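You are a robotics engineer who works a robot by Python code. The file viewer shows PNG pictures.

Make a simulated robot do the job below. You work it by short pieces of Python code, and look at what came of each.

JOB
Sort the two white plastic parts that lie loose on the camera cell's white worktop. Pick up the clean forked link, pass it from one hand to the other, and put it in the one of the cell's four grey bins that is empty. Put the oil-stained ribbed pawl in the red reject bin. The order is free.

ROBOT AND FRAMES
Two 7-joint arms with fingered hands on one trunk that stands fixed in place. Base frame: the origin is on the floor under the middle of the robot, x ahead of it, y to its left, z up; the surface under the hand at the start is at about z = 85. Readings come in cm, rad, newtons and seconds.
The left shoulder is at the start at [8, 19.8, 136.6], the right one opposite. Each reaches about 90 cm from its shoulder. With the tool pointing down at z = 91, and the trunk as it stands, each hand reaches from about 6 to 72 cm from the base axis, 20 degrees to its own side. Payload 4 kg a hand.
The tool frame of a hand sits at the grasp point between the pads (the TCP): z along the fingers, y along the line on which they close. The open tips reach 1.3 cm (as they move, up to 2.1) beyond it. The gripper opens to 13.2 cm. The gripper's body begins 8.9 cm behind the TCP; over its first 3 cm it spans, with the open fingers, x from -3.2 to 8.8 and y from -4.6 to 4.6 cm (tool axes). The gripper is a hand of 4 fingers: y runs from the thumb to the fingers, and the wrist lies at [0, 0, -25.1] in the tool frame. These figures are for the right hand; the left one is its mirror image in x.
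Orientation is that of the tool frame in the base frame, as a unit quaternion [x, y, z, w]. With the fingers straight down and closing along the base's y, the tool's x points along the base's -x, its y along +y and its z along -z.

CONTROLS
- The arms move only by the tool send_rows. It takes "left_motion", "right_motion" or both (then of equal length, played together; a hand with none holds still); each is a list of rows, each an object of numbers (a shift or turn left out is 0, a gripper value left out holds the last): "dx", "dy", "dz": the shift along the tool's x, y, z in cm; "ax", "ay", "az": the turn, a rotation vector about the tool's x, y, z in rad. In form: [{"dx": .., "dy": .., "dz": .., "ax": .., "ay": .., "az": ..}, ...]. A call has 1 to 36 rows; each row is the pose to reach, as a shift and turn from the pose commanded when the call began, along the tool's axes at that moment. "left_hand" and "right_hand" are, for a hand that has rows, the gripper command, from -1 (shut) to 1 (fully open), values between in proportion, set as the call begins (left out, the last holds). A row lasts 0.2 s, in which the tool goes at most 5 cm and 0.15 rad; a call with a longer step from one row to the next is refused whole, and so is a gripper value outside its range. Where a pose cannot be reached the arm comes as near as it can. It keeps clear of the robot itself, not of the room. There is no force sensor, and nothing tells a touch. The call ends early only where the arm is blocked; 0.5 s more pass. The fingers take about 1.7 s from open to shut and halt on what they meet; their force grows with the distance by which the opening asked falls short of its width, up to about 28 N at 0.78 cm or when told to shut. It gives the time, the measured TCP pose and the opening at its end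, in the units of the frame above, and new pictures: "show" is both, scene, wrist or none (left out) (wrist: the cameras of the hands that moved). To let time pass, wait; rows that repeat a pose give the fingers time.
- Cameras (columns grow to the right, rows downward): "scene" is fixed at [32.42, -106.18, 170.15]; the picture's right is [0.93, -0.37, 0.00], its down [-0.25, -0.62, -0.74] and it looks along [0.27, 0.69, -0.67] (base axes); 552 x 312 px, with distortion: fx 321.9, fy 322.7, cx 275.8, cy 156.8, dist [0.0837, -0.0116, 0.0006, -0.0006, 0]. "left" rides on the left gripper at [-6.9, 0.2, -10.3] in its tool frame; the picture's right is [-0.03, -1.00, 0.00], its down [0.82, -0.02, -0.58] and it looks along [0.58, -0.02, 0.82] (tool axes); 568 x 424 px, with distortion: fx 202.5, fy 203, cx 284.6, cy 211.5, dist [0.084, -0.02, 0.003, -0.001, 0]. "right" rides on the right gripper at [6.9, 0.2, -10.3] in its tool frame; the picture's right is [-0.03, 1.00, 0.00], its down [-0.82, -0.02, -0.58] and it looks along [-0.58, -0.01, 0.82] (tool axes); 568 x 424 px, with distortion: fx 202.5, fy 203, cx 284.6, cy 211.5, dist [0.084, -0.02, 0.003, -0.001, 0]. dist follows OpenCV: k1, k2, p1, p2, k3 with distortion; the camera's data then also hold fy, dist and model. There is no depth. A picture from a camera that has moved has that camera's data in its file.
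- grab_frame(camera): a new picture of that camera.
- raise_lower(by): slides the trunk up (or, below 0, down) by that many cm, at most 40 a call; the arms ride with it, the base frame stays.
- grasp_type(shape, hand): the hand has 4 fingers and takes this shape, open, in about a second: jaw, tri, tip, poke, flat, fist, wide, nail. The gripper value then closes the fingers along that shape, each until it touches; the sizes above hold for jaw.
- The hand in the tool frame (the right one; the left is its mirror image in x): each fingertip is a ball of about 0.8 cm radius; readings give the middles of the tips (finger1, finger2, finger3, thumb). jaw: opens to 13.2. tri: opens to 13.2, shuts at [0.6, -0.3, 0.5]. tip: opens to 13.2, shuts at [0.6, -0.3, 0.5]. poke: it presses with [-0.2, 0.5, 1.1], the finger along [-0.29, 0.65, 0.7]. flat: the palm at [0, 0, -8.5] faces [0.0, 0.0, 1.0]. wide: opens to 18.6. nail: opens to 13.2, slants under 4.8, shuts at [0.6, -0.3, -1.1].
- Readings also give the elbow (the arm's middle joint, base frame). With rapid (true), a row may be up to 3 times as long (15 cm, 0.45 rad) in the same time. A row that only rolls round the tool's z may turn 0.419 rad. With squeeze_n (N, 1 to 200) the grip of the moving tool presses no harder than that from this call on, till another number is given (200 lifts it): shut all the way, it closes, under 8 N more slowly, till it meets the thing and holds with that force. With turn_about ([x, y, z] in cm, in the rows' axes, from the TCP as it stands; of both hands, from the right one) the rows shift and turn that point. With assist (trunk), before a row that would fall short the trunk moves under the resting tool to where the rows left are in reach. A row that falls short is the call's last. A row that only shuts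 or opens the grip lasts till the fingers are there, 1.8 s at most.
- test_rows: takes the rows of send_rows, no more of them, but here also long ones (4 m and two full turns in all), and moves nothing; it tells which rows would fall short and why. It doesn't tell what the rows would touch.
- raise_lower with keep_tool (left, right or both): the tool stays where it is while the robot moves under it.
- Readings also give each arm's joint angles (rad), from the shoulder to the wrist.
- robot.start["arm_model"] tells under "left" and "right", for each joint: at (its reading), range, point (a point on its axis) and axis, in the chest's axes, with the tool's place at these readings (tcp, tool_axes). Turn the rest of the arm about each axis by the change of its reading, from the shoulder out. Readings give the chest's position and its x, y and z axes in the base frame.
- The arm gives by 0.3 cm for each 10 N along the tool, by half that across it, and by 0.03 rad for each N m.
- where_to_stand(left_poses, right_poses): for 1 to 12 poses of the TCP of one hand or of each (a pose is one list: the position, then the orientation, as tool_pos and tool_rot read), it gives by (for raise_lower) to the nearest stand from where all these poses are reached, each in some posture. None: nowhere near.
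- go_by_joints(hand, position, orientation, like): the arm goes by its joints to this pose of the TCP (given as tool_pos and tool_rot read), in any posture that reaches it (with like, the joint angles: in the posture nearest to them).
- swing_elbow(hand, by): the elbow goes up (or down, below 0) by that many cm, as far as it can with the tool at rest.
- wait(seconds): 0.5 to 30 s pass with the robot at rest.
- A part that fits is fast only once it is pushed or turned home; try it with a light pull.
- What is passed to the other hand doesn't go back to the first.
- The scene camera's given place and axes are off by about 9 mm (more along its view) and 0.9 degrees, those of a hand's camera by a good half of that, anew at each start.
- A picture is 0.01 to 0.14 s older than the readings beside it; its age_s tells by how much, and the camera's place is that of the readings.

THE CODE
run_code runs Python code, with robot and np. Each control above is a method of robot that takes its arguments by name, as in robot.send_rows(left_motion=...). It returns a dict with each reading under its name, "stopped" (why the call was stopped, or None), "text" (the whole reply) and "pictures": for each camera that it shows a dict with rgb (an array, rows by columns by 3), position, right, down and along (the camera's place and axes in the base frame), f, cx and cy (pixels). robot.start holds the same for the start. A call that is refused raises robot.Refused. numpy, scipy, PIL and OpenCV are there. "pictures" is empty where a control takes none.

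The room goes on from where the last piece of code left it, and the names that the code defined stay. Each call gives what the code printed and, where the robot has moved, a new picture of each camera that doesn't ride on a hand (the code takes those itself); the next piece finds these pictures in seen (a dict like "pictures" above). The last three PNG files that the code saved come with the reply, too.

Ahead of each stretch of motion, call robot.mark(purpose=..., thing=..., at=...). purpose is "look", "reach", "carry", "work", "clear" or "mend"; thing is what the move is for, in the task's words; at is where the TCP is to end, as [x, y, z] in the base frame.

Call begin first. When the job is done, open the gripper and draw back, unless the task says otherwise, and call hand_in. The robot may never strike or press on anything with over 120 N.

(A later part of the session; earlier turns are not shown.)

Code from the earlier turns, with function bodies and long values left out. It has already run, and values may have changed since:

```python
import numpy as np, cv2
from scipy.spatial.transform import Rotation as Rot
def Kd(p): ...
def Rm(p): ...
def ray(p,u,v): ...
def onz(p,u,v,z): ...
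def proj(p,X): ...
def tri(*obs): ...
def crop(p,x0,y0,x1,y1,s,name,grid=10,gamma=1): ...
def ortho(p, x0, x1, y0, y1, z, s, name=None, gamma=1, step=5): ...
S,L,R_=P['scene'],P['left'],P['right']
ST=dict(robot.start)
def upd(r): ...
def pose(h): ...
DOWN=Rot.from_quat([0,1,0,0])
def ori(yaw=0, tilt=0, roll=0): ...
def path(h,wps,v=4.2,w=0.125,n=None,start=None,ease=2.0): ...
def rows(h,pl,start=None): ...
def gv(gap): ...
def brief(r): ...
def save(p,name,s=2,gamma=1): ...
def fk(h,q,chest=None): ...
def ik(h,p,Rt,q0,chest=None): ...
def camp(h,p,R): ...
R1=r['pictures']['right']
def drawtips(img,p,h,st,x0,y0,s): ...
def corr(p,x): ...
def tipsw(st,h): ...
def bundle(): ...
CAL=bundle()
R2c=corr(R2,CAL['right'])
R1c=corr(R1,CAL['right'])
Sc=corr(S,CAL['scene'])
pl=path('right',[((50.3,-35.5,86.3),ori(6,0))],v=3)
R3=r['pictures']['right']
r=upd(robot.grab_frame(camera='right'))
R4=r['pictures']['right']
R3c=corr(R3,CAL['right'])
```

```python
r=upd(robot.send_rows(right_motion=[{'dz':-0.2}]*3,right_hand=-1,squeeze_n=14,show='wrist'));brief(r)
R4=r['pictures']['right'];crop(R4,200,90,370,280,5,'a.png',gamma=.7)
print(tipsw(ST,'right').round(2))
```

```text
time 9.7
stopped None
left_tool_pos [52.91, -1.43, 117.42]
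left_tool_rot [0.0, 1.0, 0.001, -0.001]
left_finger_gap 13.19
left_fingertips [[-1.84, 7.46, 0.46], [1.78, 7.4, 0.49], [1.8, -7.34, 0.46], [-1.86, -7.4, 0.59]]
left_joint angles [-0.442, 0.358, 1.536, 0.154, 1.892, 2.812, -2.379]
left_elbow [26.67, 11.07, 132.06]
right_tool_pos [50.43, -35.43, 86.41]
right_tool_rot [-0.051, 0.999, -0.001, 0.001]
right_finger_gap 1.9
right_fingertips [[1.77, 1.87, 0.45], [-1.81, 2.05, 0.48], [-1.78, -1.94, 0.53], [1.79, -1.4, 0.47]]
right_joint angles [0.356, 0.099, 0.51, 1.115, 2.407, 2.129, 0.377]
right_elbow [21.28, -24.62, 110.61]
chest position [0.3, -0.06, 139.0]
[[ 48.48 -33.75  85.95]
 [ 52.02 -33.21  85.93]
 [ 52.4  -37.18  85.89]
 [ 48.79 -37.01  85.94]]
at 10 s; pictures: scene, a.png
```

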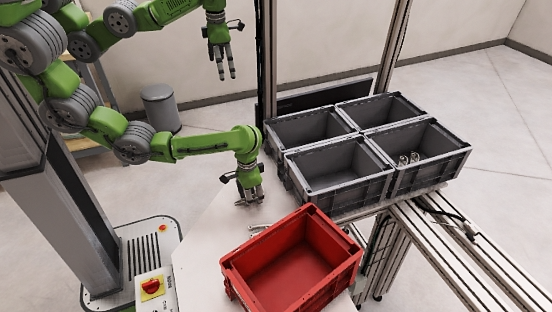

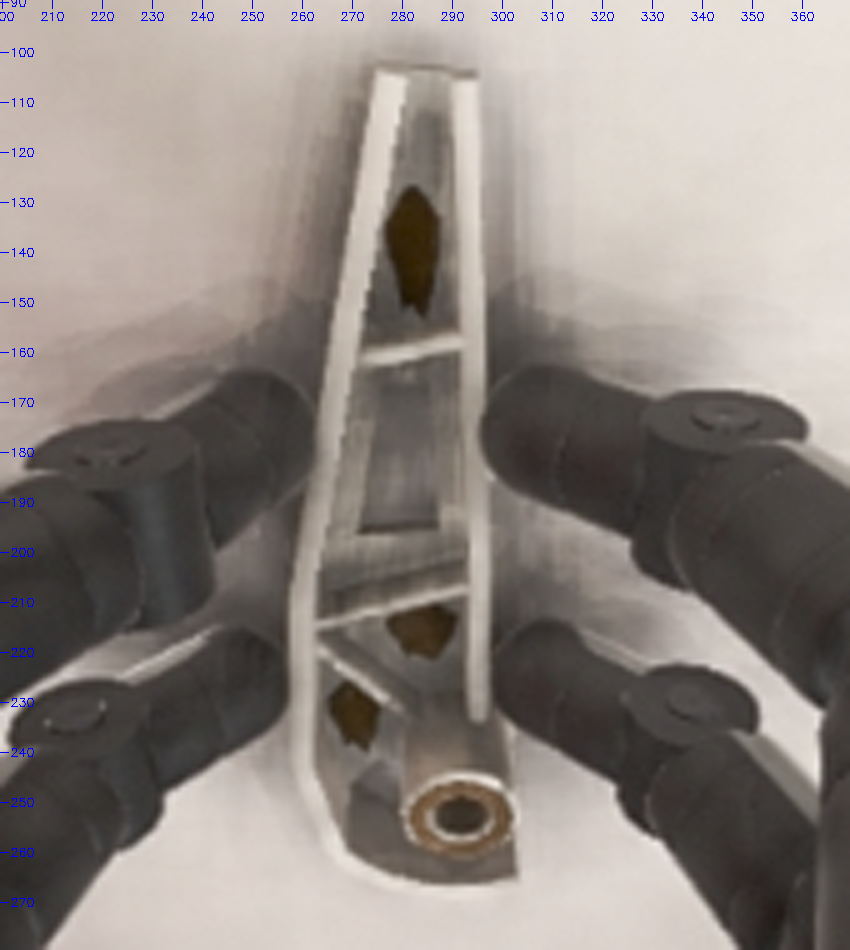

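```python
Lc=corr(L,CAL['left']);R0c=corr(R_,CAL['right'])
crop(R1,400,40,568,330,4,'a.png',gamma=.5,grid=20)
crop(S,240,0,420,160,6,'b.png',gamma=.5)
crop(L,250,0,440,90,7,'c.png',gamma=.5)
```

```text
at 10 s; pictures: a.png, b.png, c.png
```

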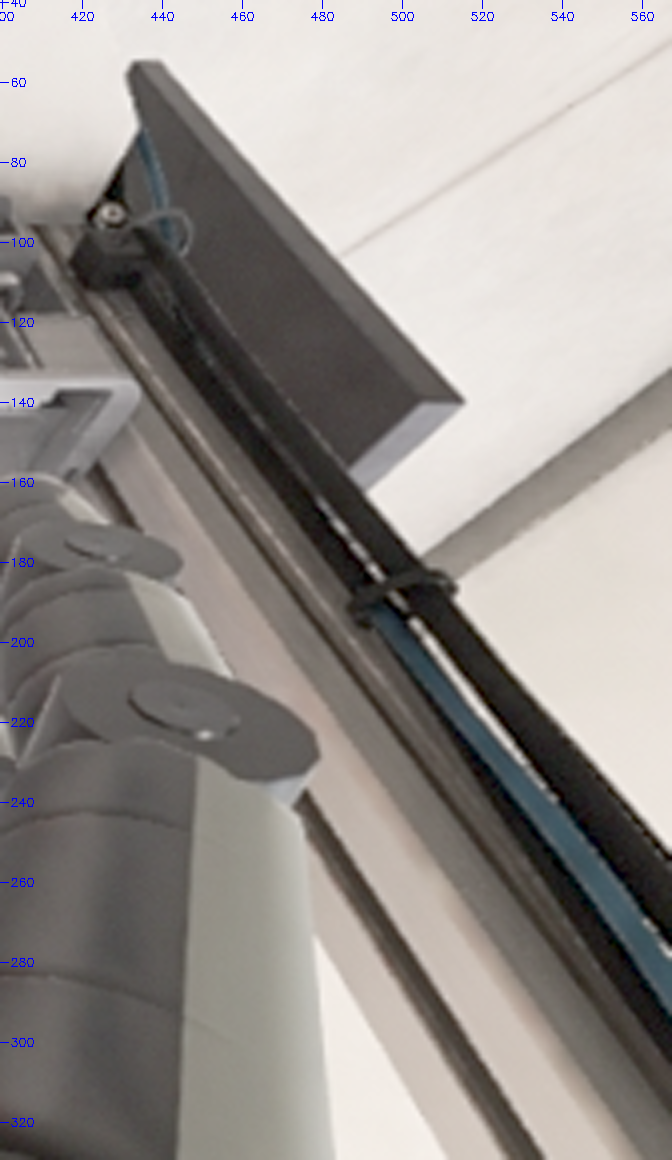

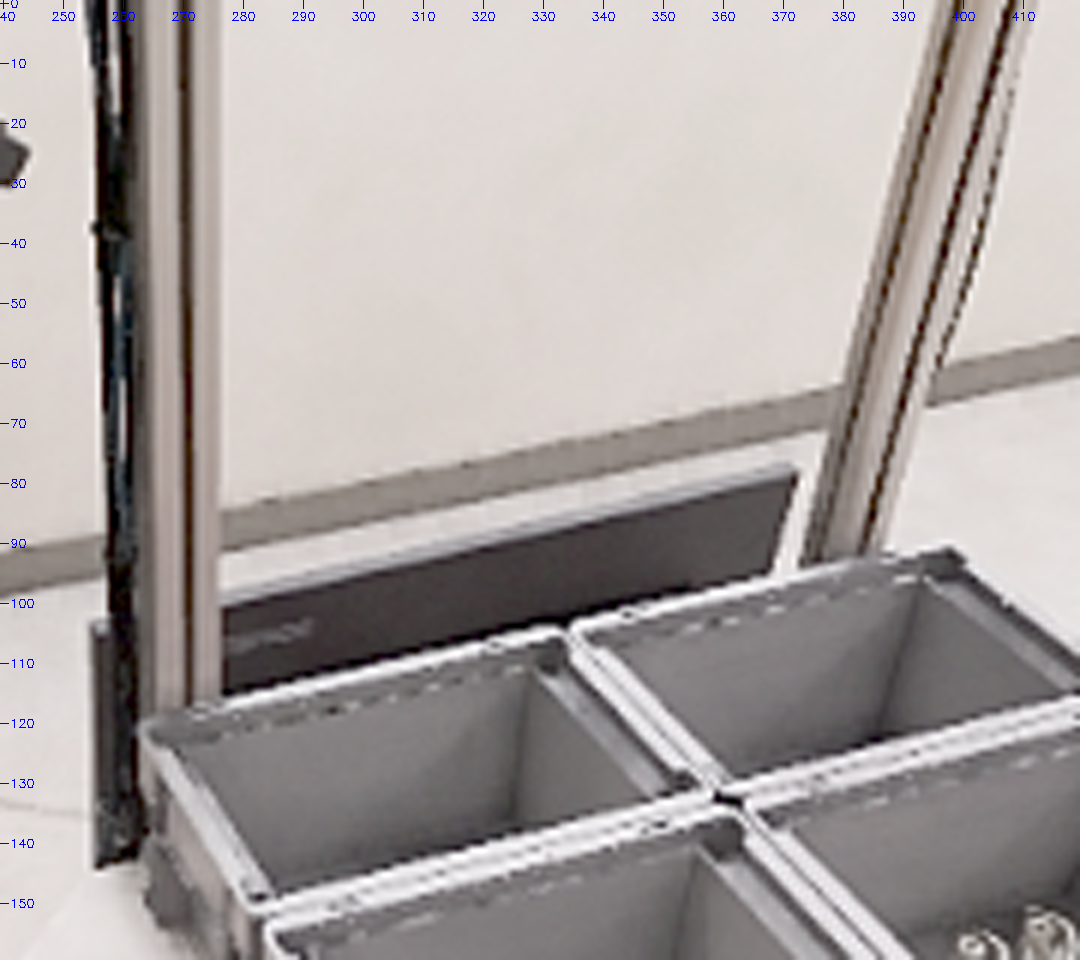

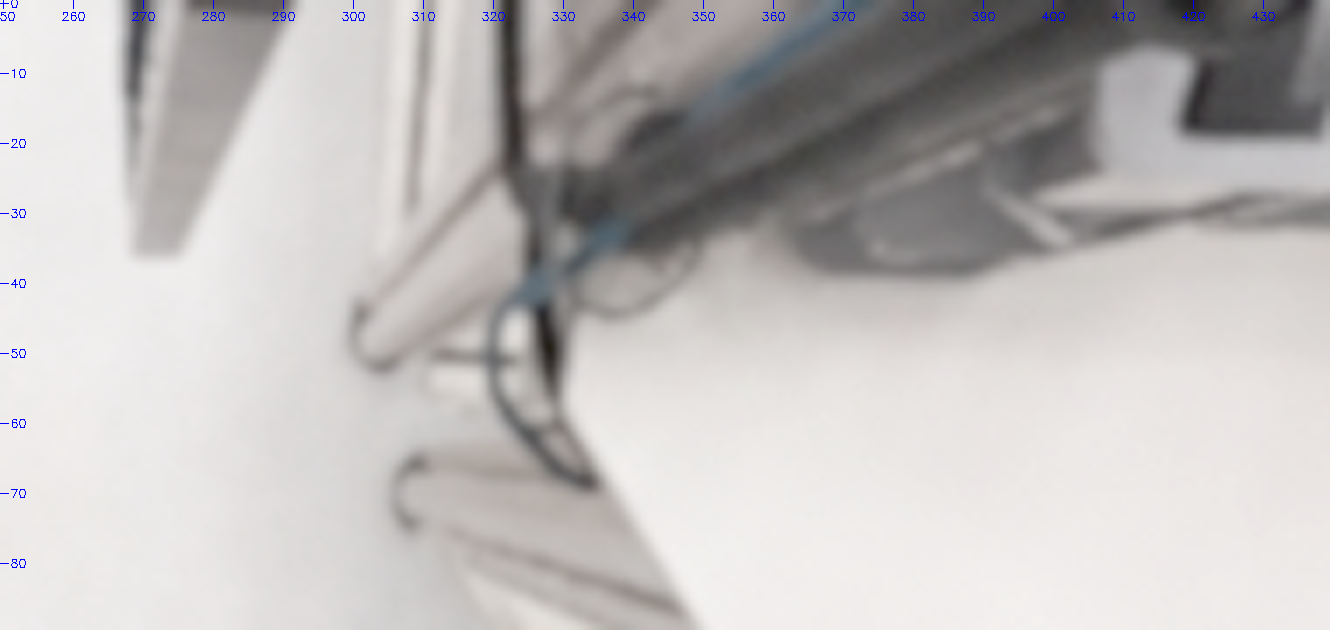

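```python
def vert(*obs):
    A=[];b=[]
    for p,u,v in obs:
        o,r=ray(p,u,v);n=np.array([-r[1],r[0]]);n/=np.linalg.norm(n);A.append(n);b.append(n@o[:2])
    return np.linalg.lstsq(np.array(A),np.array(b),rcond=None)[0].round(1)
print('cable outer',vert((Sc,255.5,30),(R1c,568,255)))
print('post near corner',vert((Sc,265.5,60),(R1c,560,328)))
print('post far corner',vert((Sc,276,60),(R1c,500,312)))
print('tie',tri((Sc,257,37.5),(R1c,503,187)),tri((Sc,258,93),(R1c,503,187)))
print('monitor top',tri((Sc,254.8,103),(R1c,515.5,140)),'bottom',tri((Sc,255.3,144),(R1c,433,55),(Lc,275,36)))
for n,(u,v) in dict(r0=(309.5,201.5),r1=(218.5,261),r2=(363.5,251)).items(): print(n,onz(Sc,u,v,99.8).round(1))
print('red floor corner',[onz(Sc,303.5,240,z).round(1) for z in (85.3,86,87)],'top',onz(Sc,307,212.5,98.3).round(1))
print('grey floor corner',tri((Sc,350,169),(R1c,280.5,187)), tri((R1c,350.5,187.5),(Sc,325,137.5)))
for z in (85.5,86.5): print(onz(R1c,350.5,187.5,z),onz(R1c,225,186,z))
print('link end',onz(R1c,191,40.5,86.2),onz(R1c,182.5,20.5,86.2),onz(R1c,178.5,22,86.2))
```

```text
cable outer [64.3 -7.4]
post near corner [ 66.2 -10.8]
post far corner [ 69.4 -12.1]
tie (array([ 55.15921106, -25.7884246 , 127.90979882]), [8.48, 8.48]) (array([ 63.51201784,  -9.3060431 , 109.18071337]), [0.09, 0.09])
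monitor top (array([65.38361417,  1.4072897 , 97.85981687]), [0.15, 0.15]) bottom (array([63.59528476, -0.30367567, 74.92367938]), [2.56, 3.48, 1.24])
r0 [ 62.7 -54.8  99.8]
r1 [ 34.6 -63.1  99.8]
r2 [ 68.2 -73.4  99.8]
red floor corner [array([ 60.7, -57. ,  85.3]), array([ 60.4, -57.4,  86. ]), array([ 60.1, -58. ,  87. ])] top [ 61.  -56.9  98.3]
grey floor corner (array([ 90.60628622, -34.87576867,  84.91259908]), [0.33, 0.33]) (array([ 91.42224939, -13.49692214,  83.98055429]), [0.35, 0.35])
[ 90.21465352 -14.02668615  85.5       ] [ 90.4028057  -50.87552777  85.5       ]
[ 89.105659   -14.56472646  86.5       ] [ 89.28914167 -50.49906508  86.5       ]
link end [ 57.48126851 -48.82320191  86.2       ] [ 55.34731555 -49.22161509  86.2       ] [ 55.53620516 -49.83927154  86.2       ]
at 10 s; pictures: none, as the robot has not moved
```

```python
def ori2(yaw=0,tilt=0,side=0):
    return Rot.from_euler('z',yaw,degrees=True)*Rot.from_euler('x',side,degrees=True)*Rot.from_euler('y',-tilt,degrees=True)*DOWN
p,R=pose('right')
Rred=ori2(16.4,5,-6)
plc=path('right',[(p+[0,0,5],R),((50.6,-42,102),ori2(9,3,-2)),((51,-54,104.5),ori2(13,5,-4)),((51.5,-68.7,103),Rred)],v=4)
print(len(plc));print(robot.test_rows(right_motion=rows('right',plc))['text'])
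q=ST['right_joint angles']
for a,b in plc:
    q,e=ik('right',a,b,q);print(a.round(1),q.round(2),round(e,2))
```

```text
14
every row is in reach
right fingertips at the last pose, as now bent (base frame): [[49.4, -67.5, 102.1], [52.8, -66.5, 102.4], [53.9, -70.1, 102.8], [50.3, -70.7, 102.4]]
[ 50.4 -35.4  87.3] [0.36 0.11 0.52 1.11 2.39 2.16 0.36] 0.0
[ 50.4 -35.4  90.2] [0.36 0.08 0.61 1.12 2.32 2.27 0.29] 0.0
[ 50.4 -35.8  93.9] [0.37 0.04 0.73 1.12 2.23 2.4  0.18] 0.0
[ 50.5 -37.4  97.3] [0.4  0.03 0.84 1.09 2.16 2.5  0.06] 0.0
[ 50.5 -39.7 100.3] [ 0.44  0.05  0.93  1.03  2.11  2.56 -0.05] 0.0
[ 50.6 -42.8 102.3] [ 0.5   0.09  0.96  0.98  2.11  2.57 -0.14] 0.0
[ 50.7 -46.4 103.5] [ 0.57  0.17  0.93  0.93  2.14  2.54 -0.2 ] 0.0
[ 50.9 -50.1 104.2] [ 0.63  0.27  0.88  0.87  2.18  2.49 -0.24] 0.0
[ 51.  -53.8 104.5] [ 0.69  0.37  0.8   0.82  2.25  2.42 -0.25] 0.0
[ 51.1 -57.6 104.5] [ 0.74  0.5   0.69  0.76  2.32  2.32 -0.26] 0.0
[ 51.2 -61.3 104.2] [ 0.78  0.64  0.57  0.68  2.39  2.21 -0.25] 0.0
[ 51.4 -65.  103.8] [ 0.82  0.81  0.41  0.58  2.48  2.07 -0.22] 0.0
[ 51.5 -67.8 103.2] [ 0.85  0.98  0.24  0.48  2.56  1.92 -0.19] 0.0
[ 51.5 -68.7 103. ] [ 0.86  1.06  0.16  0.44  2.59  1.86 -0.17] 0.0
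at 10 s; pictures: scene
```

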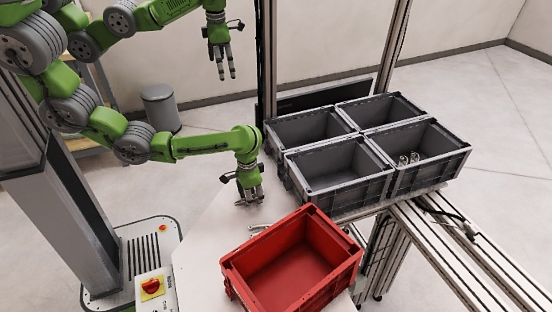

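```python
robot.mark(purpose='carry',thing='oil-stained ribbed pawl to the red reject bin',at=[51.5,-68.7,87.3])
r=upd(robot.send_rows(right_motion=rows('right',plc[:3])));print(r['right_tool_pos'],r['right_finger_gap'],r['right_fingertips'])
if r['right_finger_gap']>1.3:
    pl=path('right',[((50.6,-42,102),ori2(9,3,-2)),((51,-54,104.5),ori2(13,5,-4)),((51.5,-68.7,103),Rred)],v=4.2,ease=1.5)
    r=upd(robot.send_rows(right_motion=rows('right',pl),show='wrist'));brief(r)
    R5=corr(r['pictures']['right'],CAL['right']);save(R5,'a.png',2,.8)
    S5=corr(robot.grab_frame(camera='scene')['pictures']['scene'],CAL['scene']);save(S5,'b.png',3,.8)
```

```text
[50.41, -35.93, 93.78] 1.84 [[1.77, 1.79, 0.39], [-1.84, 1.87, 0.54], [-1.8, -1.8, 0.47], [1.73, -1.33, 0.41]]
time 13.8
stopped None
left_tool_pos [53.11, -1.46, 117.43]
left_tool_rot [0.0, 1.0, 0.001, -0.001]
left_finger_gap 13.19
left_fingertips [[-1.84, 7.46, 0.46], [1.78, 7.4, 0.49], [1.8, -7.34, 0.46], [-1.86, -7.4, 0.59]]
left_joint angles [-0.438, 0.353, 1.545, 0.154, 1.892, 2.812, -2.382]
left_elbow [26.63, 11.03, 131.83]
right_tool_pos [51.55, -68.73, 102.84]
right_tool_rot [-0.144, 0.987, -0.044, 0.047]
right_finger_gap 1.84
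right_fingertips [[1.77, 1.79, 0.39], [-1.84, 1.87, 0.54], [-1.8, -1.8, 0.47], [1.73, -1.33, 0.41]]
right_joint angles [0.859, 1.012, 0.195, 0.499, 2.557, 1.922, -0.197]
right_elbow [28.35, -43.46, 127.4]
chest position [0.36, -0.31, 138.94]
at 14 s; pictures: scene, a.png, b.png
```

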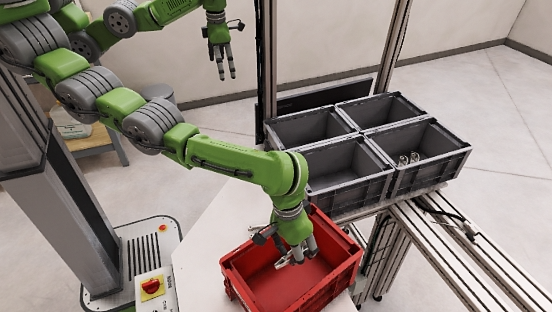

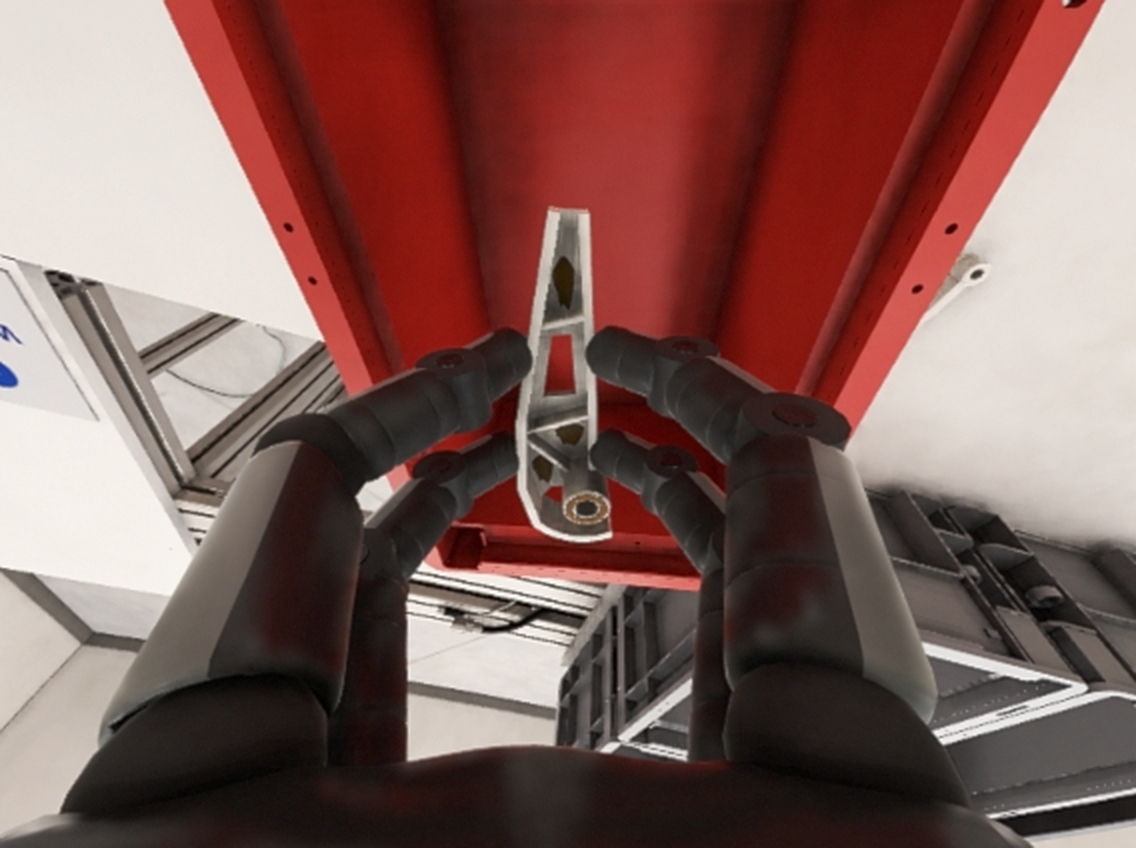

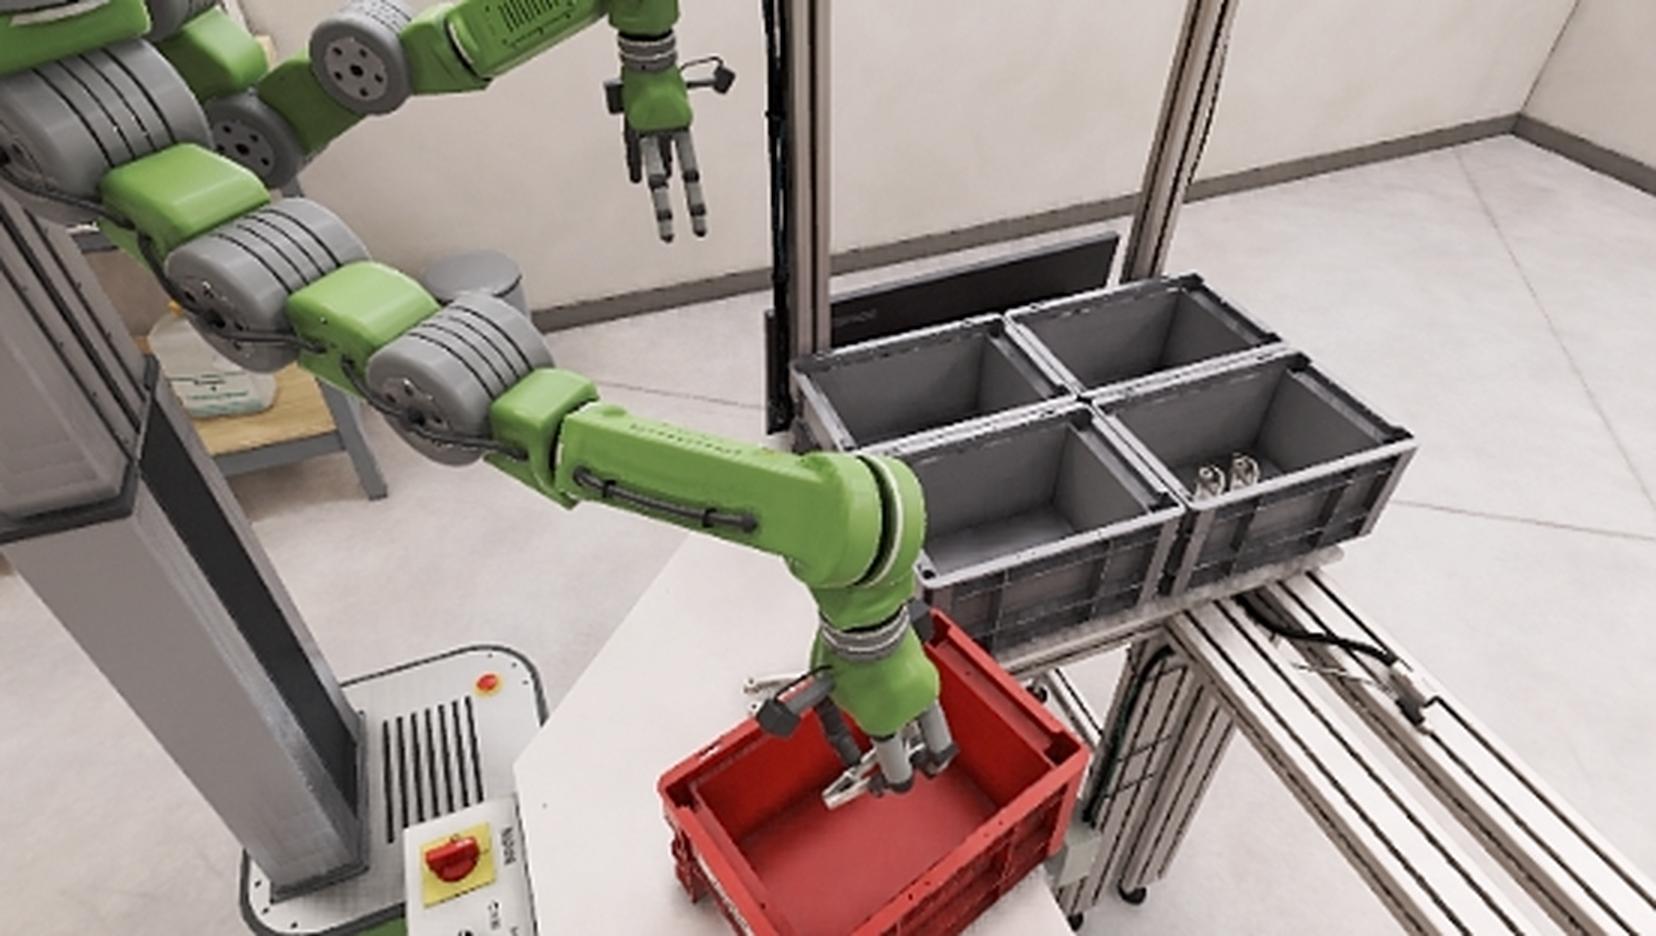

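```python
H=[onz(R5,*uv,99.8) for uv in [(144,113.4),(155.8,140),(475.3,114.3),(458.4,144.2)]];print(np.round(H,2),np.mean(H,0))
print(tri((R5,144,113.4),(Sc,303,298.4)),tri((R5,155.8,140),(Sc,308.5,294)))
a=ortho(R5,38,72,-88,-48,99.8,22,'a.png',gamma=.7)
p,R=pose('right');print(p, R.apply([0,0,1]))
# hand outline after the descent, in bin axes (along, across, height)
c=np.array([51.4,-68.25,0]);Rb=Rot.from_euler('z',16.4,degrees=True)
for t in [(8.8,2,-12.5),(8.8,-2,-12.5),(3.2,5.2,-12),(3.2,-5.2,-12),(3,6,-5),(3,-6,-5),(-6.5,0,-16),(5.6,0,1.3)]:
    print(t,Rb.inv().apply(p+R.apply(t)-c-[0,0,15.4]).round(1))
```

```text
[[ 49.58 -77.72  99.8 ]
 [ 51.1  -77.29  99.8 ]
 [ 44.42 -59.93  99.8 ]
 [ 45.94 -59.49  99.8 ]] [ 47.75993247 -68.60546705  99.8       ]
(array([ 49.81522551, -78.17595256,  99.10152633]), [0.09, 0.09]) (array([ 51.38546148, -77.73033911,  99.10061719]), [0.12, 0.12])
[ 51.55 -68.73 102.84] [ 0.10555027 -0.07338972 -0.99170212]
(8.8, 2, -12.5) [-9.8  2.7 98.9]
(8.8, -2, -12.5) [-9.8 -1.3 99.3]
(3.2, 5.2, -12) [-4.1  5.8 98.6]
(3.2, -5.2, -12) [-4.2 -4.5 99.6]
(3, 6, -5) [-3.4  5.9 91.6]
(3, -6, -5) [-3.4 -6.  92.8]
(-6.5, 0, -16) [  5.2   1.1 103.8]
(5.6, 0, 1.3) [-5.5 -0.7 85.7]
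at 14 s; pictures: a.png
```

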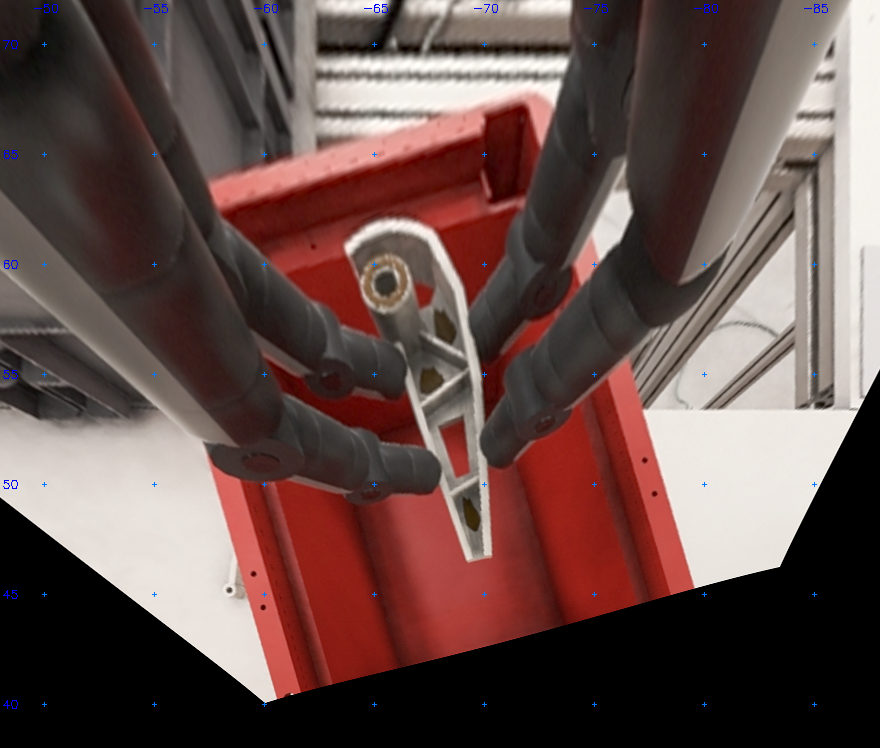

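```python
r=upd(robot.raise_lower(by=-15.4));brief(r)
R6=corr(robot.grab_frame(camera='right')['pictures']['right'],CAL['right']);save(R6,'a.png',2,.7)
print(tipsw(ST,'right').round(2))
```

```text
time 16.2
stopped None
left_tool_pos [52.94, -1.36, 102.02]
left_tool_rot [0.0, 1.0, 0.001, -0.001]
left_finger_gap 13.19
left_fingertips [[-1.84, 7.46, 0.46], [1.78, 7.4, 0.49], [1.8, -7.34, 0.46], [-1.86, -7.4, 0.59]]
left_joint angles [-0.438, 0.344, 1.538, 0.169, 1.888, 2.815, -2.386]
left_elbow [26.61, 11.21, 116.61]
right_tool_pos [51.65, -68.75, 87.45]
right_tool_rot [-0.144, 0.987, -0.044, 0.048]
right_finger_gap 1.84
right_fingertips [[1.77, 1.79, 0.39], [-1.84, 1.87, 0.54], [-1.8, -1.8, 0.47], [1.73, -1.33, 0.41]]
right_joint angles [0.859, 1.019, 0.185, 0.494, 2.564, 1.906, -0.19]
right_elbow [28.23, -43.68, 112.3]
chest position [0.28, -0.1, 123.85]
[[ 49.5  -67.58  86.74]
 [ 52.94 -66.47  86.88]
 [ 53.92 -69.98  87.31]
 [ 50.42 -70.55  87.04]]
at 16 s; pictures: scene, a.png
```

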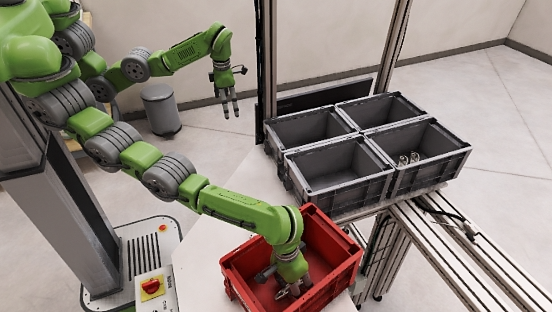

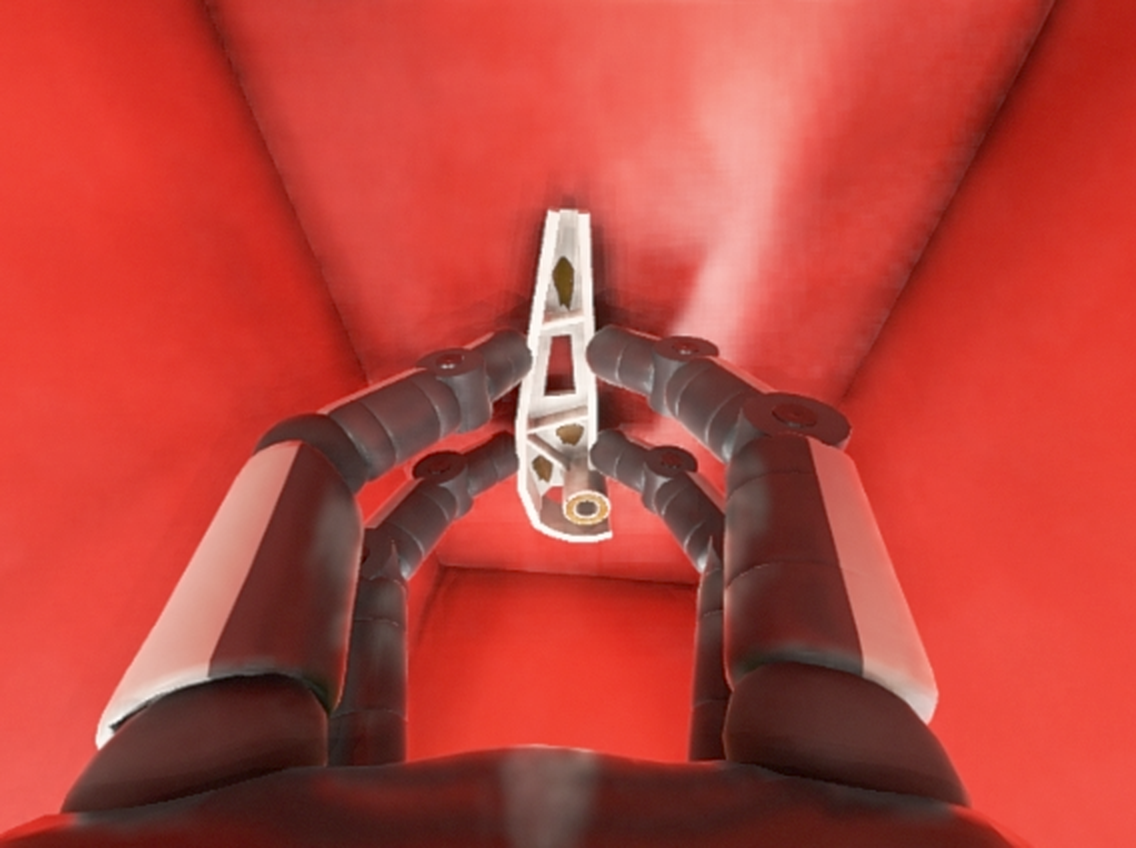

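```python
robot.mark(purpose='clear',thing='oil-stained ribbed pawl in the red reject bin',at=[51.3,-67.5,102])
r=upd(robot.send_rows(right_motion=[{}],right_hand=gv(5.0),show='wrist'));brief(r)
R7=corr(r['pictures']['right'],CAL['right']);save(R7,'a.png',2,.9)
G=np.array([49.8,-48.7,86.55]);RG=ori2(-8,0,0)
wps=[((51.5,-68.0,96),ori2(15,5,-5)),((51.3,-65.5,102.3),ori2(12,6,-4)),((50.8,-58,103.3),ori2(3,10,-2)),((50.2,-50.5,101.5),ori2(-5,12,0)),((49.8,-48.7,95),ori2(-8,4,0)),((49.8,-48.7,90.5),RG),(G,RG)]
pl=path('right',wps,v=4)
print(len(pl));print(robot.test_rows(right_motion=rows('right',pl))['text'])
q=ST['right_joint angles']
for a,b in pl:
    q,e=ik('right',a,b,q);print(a.round(1),q.round(2),round(e,2),fk('right',q)[2][2:4].round(0).tolist())
ortho(R2c,43,60,-55,-43,86.25,50,'b.png',step=1)
```

```text
time 17.5
stopped None
left_tool_pos [52.96, -1.37, 101.97]
left_tool_rot [0.0, 1.0, 0.001, -0.001]
left_finger_gap 13.19
left_fingertips [[-1.84, 7.46, 0.46], [1.78, 7.4, 0.49], [1.8, -7.34, 0.46], [-1.86, -7.4, 0.59]]
left_joint angles [-0.438, 0.344, 1.536, 0.171, 1.89, 2.813, -2.384]
left_elbow [26.68, 10.97, 116.66]
right_tool_pos [51.65, -68.75, 87.4]
right_tool_rot [-0.144, 0.987, -0.044, 0.048]
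right_finger_gap 5.08
right_fingertips [[1.78, 3.33, 0.54], [-1.82, 3.25, 0.52], [-1.79, -3.35, 0.44], [1.84, -3.27, 0.49]]
right_joint angles [0.859, 1.021, 0.183, 0.492, 2.564, 1.906, -0.188]
right_elbow [28.23, -43.68, 112.3]
chest position [0.3, -0.1, 123.85]
14
every row is in reach
right fingertips at the last pose, as now bent (base frame): [[48.3, -45.1, 86.1], [51.9, -45.6, 86.1], [51.0, -52.2, 86.1], [47.4, -51.7, 86.1]]
[ 51.6 -68.7  88.4] [ 0.86  1.09  0.13  0.45  2.58  1.88 -0.17] 0.0 [[18.0, -31.0, 116.0], [29.0, -44.0, 114.0]]
[ 51.6 -68.6  91.3] [ 0.86  1.07  0.21  0.46  2.53  1.98 -0.21] 0.0 [[18.0, -31.0, 116.0], [29.0, -44.0, 115.0]]
[ 51.5 -68.1  95.1] [ 0.86  1.06  0.31  0.45  2.46  2.11 -0.27] 0.0 [[18.0, -31.0, 116.0], [29.0, -44.0, 116.0]]
[ 51.4 -67.4  98.9] [ 0.85  1.05  0.42  0.42  2.4   2.23 -0.31] 0.0 [[18.0, -30.0, 116.0], [29.0, -43.0, 118.0]]
[ 51.3 -65.6 102.3] [ 0.84  1.    0.57  0.4   2.31  2.37 -0.35] 0.0 [[17.0, -30.0, 115.0], [29.0, -42.0, 119.0]]
[ 51.1 -61.9 103.1] [ 0.81  0.8   0.82  0.45  2.23  2.52 -0.33] 0.0 [[16.0, -28.0, 112.0], [28.0, -40.0, 117.0]]
[ 50.8 -58.  103.3] [ 0.78  0.61  1.02  0.5   2.16  2.63 -0.3 ] 0.0 [[15.0, -26.0, 110.0], [27.0, -38.0, 115.0]]
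[ 50.5 -54.2 102.9] [ 0.74  0.44  1.18  0.56  2.1   2.71 -0.26] 0.0 [[13.0, -24.0, 109.0], [26.0, -35.0, 113.0]]
[ 50.2 -50.6 101.6] [ 0.69  0.27  1.27  0.67  2.07  2.76 -0.17] 0.0 [[11.0, -22.0, 108.0], [25.0, -33.0, 111.0]]
[ 49.9 -49.1  98.1] [ 0.65  0.23  1.25  0.66  2.02  2.76 -0.12] 0.0 [[11.0, -22.0, 108.0], [25.0, -32.0, 110.0]]
[ 49.8 -48.7  94.3] [ 0.62  0.24  1.15  0.68  2.02  2.71 -0.05] 0.0 [[11.0, -22.0, 108.0], [25.0, -32.0, 108.0]]
[ 49.8 -48.7  90.4] [0.61 0.27 1.02 0.7  2.05 2.63 0.01] 0.0 [[12.0, -22.0, 108.0], [26.0, -32.0, 107.0]]
[ 49.8 -48.7  87.5] [0.61 0.26 0.93 0.76 2.12 2.54 0.08] 0.0 [[12.0, -22.0, 108.0], [25.0, -32.0, 105.0]]
[ 49.8 -48.7  86.6] [0.61 0.26 0.89 0.78 2.15 2.51 0.11] 0.0 [[12.0, -22.0, 108.0], [25.0, -32.0, 104.0]]
at 18 s; pictures: scene, a.png, b.png
```

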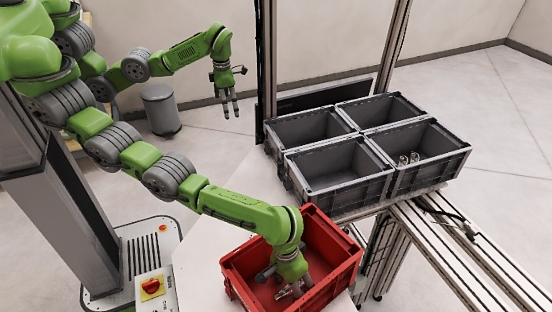

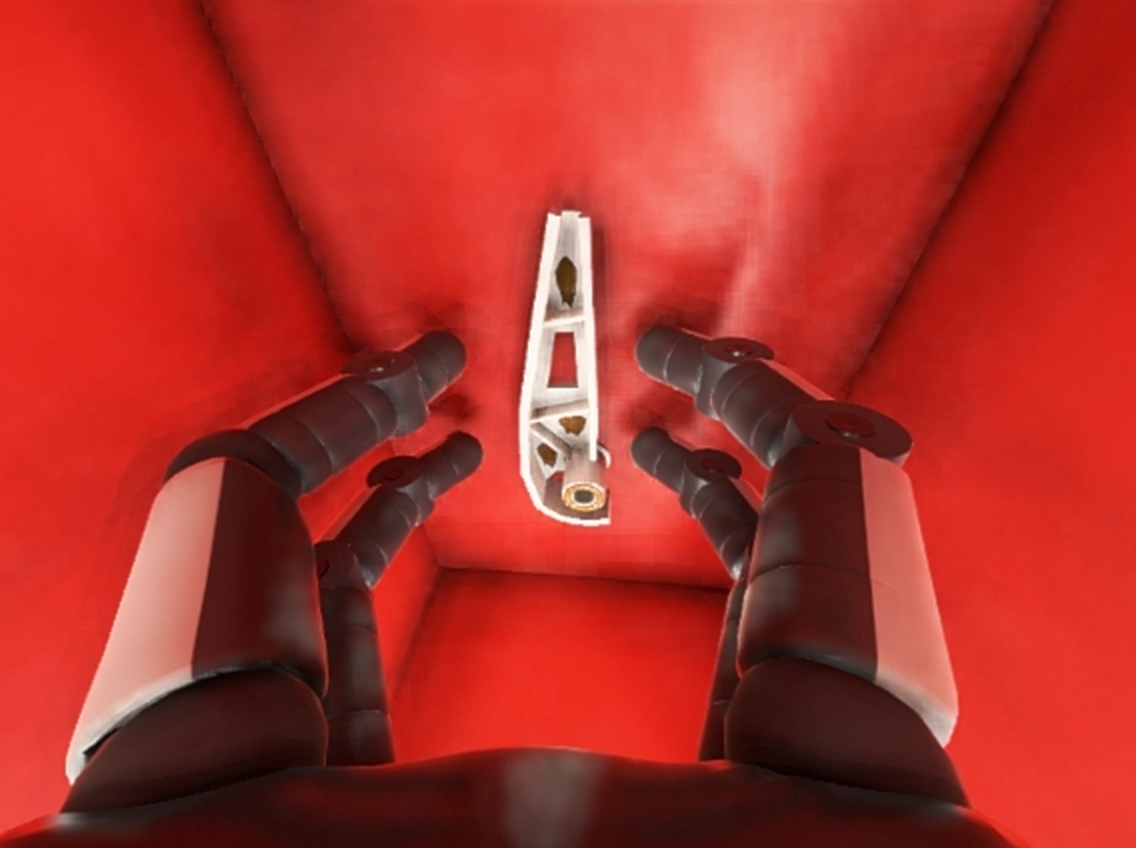

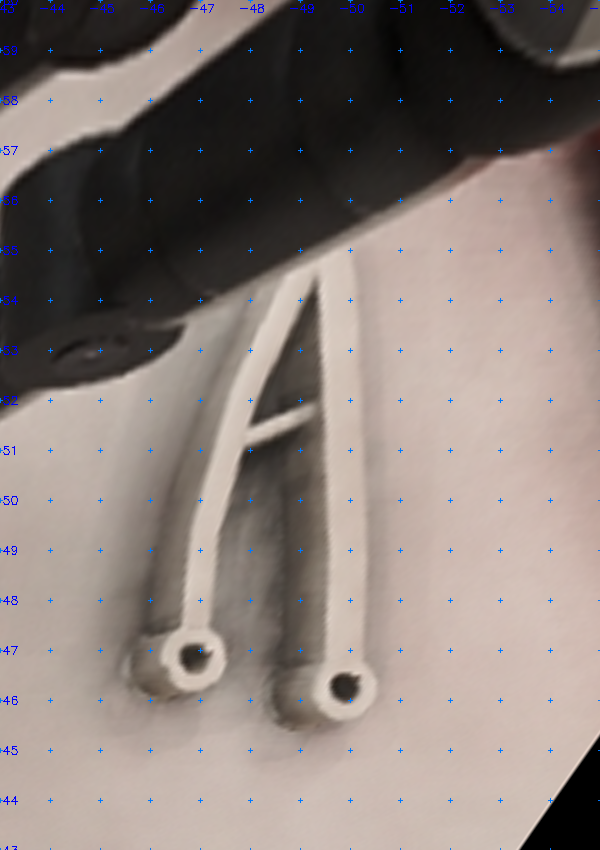

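```python
robot.mark(purpose='reach',thing='clean forked link',at=[49.8,-48.7,86.5])
pl=path('right',wps,v=3.7,ease=2.5)
r=upd(robot.send_rows(right_motion=rows('right',pl),right_hand=gv(5.4),show='wrist'));brief(r)
R8=corr(r['pictures']['right'],CAL['right']);save(R8,'a.png',2,.9)
print(tipsw(ST,'right').round(2))
ortho(R8,43,60,-55,-43,86.25,50,'b.png',step=1)
```

```text
time 22.2
stopped None
left_tool_pos [53.01, -1.32, 102.14]
left_tool_rot [0.0, 1.0, 0.001, -0.001]
left_finger_gap 13.19
left_fingertips [[-1.84, 7.46, 0.46], [1.78, 7.4, 0.49], [1.8, -7.34, 0.46], [-1.86, -7.4, 0.59]]
left_joint angles [-0.44, 0.295, 1.491, 0.255, 1.918, 2.782, -2.353]
left_elbow [26.66, 10.96, 116.99]
right_tool_pos [49.51, -48.55, 86.47]
right_tool_rot [0.07, 0.998, 0.0, 0.001]
right_finger_gap 5.41
right_fingertips [[1.81, 3.39, 0.49], [-1.8, 3.55, 0.52], [-1.77, -3.5, 0.5], [1.78, -3.41, 0.46]]
right_joint angles [0.609, 0.192, 0.969, 0.723, 2.231, 2.402, 0.192]
right_elbow [24.29, -31.48, 105.87]
chest position [0.38, -0.2, 125.7]
[[ 48.19 -44.94  85.98]
 [ 51.79 -45.29  85.95]
 [ 50.78 -52.26  85.97]
 [ 47.27 -51.68  86.01]]
at 22 s; pictures: scene, a.png, b.png
```

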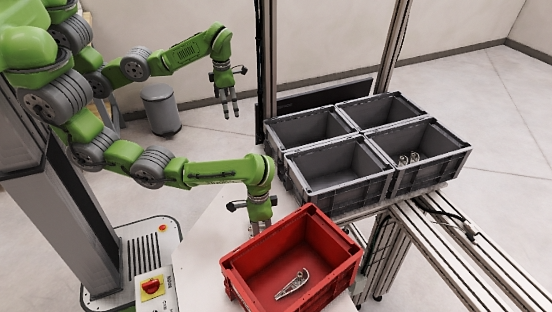

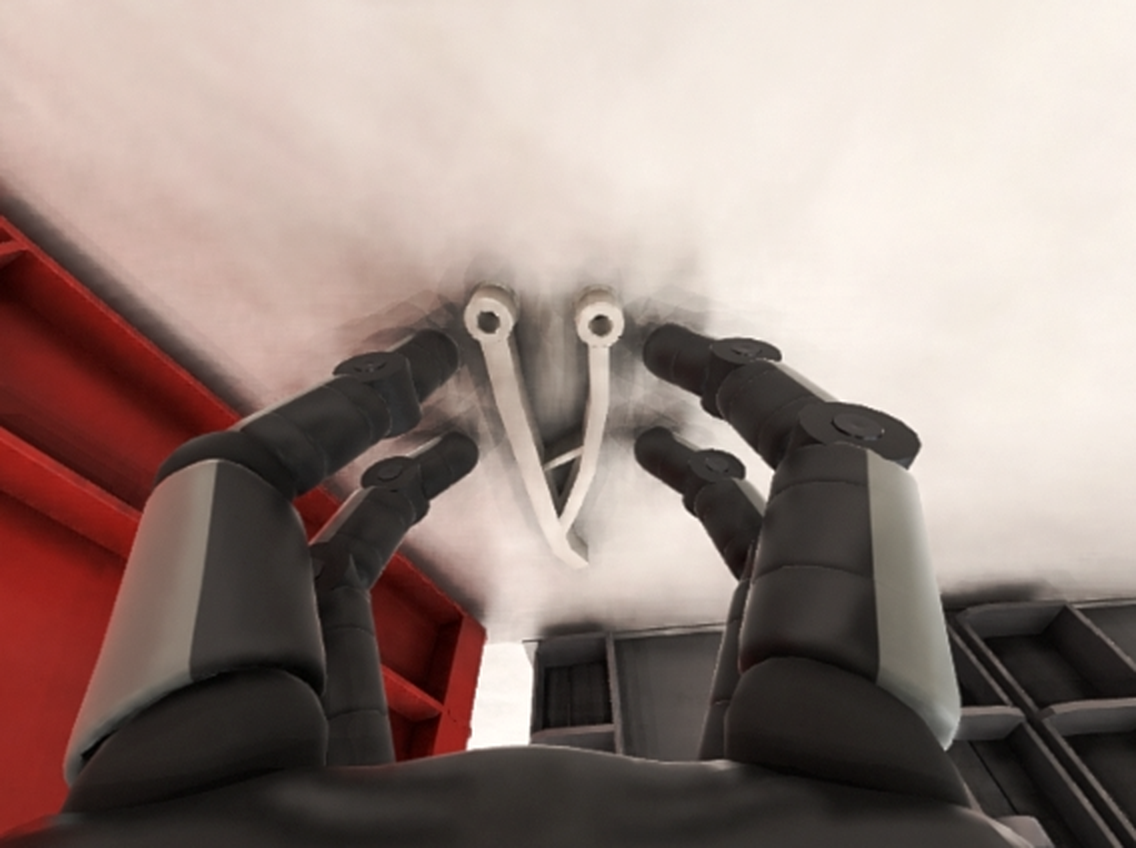

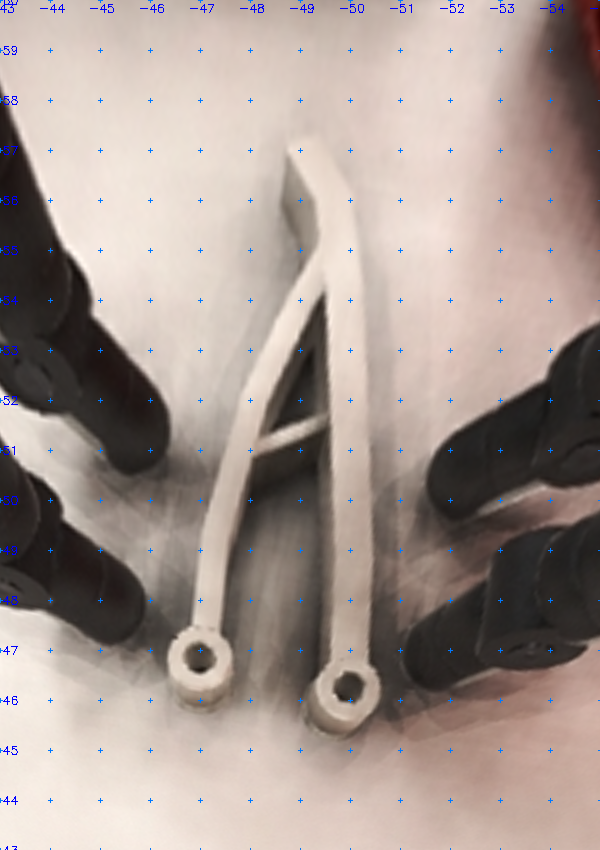

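```python
p,R=pose('right')
rw=rows('right',[(np.array([49.85,-48.75,86.47]),R)]*5)
r=upd(robot.send_rows(right_motion=rw,right_hand=-1,squeeze_n=14,show='wrist'));brief(r)
R9=corr(r['pictures']['right'],CAL['right']);crop(R9,190,120,380,310,5,'a.png',gamma=.9)
print(tipsw(ST,'right').round(2))
ortho(R9,43,60,-55,-43,86.25,50,'b.png',step=1)
```

```text
time 23.7
stopped None
left_tool_pos [53.02, -1.33, 102.14]
left_tool_rot [0.0, 1.0, 0.001, -0.001]
left_finger_gap 13.19
left_fingertips [[-1.84, 7.46, 0.46], [1.78, 7.4, 0.49], [1.8, -7.34, 0.46], [-1.86, -7.4, 0.59]]
left_joint angles [-0.44, 0.295, 1.491, 0.253, 1.918, 2.782, -2.353]
left_elbow [26.66, 10.96, 116.99]
right_tool_pos [49.85, -48.78, 86.56]
right_tool_rot [0.07, 0.998, 0.0, 0.001]
right_finger_gap 3.1
right_fingertips [[1.76, 2.57, 0.53], [-1.77, 2.15, 0.59], [-1.76, -1.95, 0.58], [1.83, -2.56, 0.52]]
right_joint angles [0.607, 0.215, 0.953, 0.712, 2.238, 2.395, 0.197]
right_elbow [24.5, -31.21, 105.97]
chest position [0.39, -0.2, 125.7]
[[ 48.47 -45.99  86.03]
 [ 51.9  -46.9   85.97]
 [ 51.32 -50.96  85.98]
 [ 47.68 -51.06  86.04]]
at 24 s; pictures: scene, a.png, b.png
```

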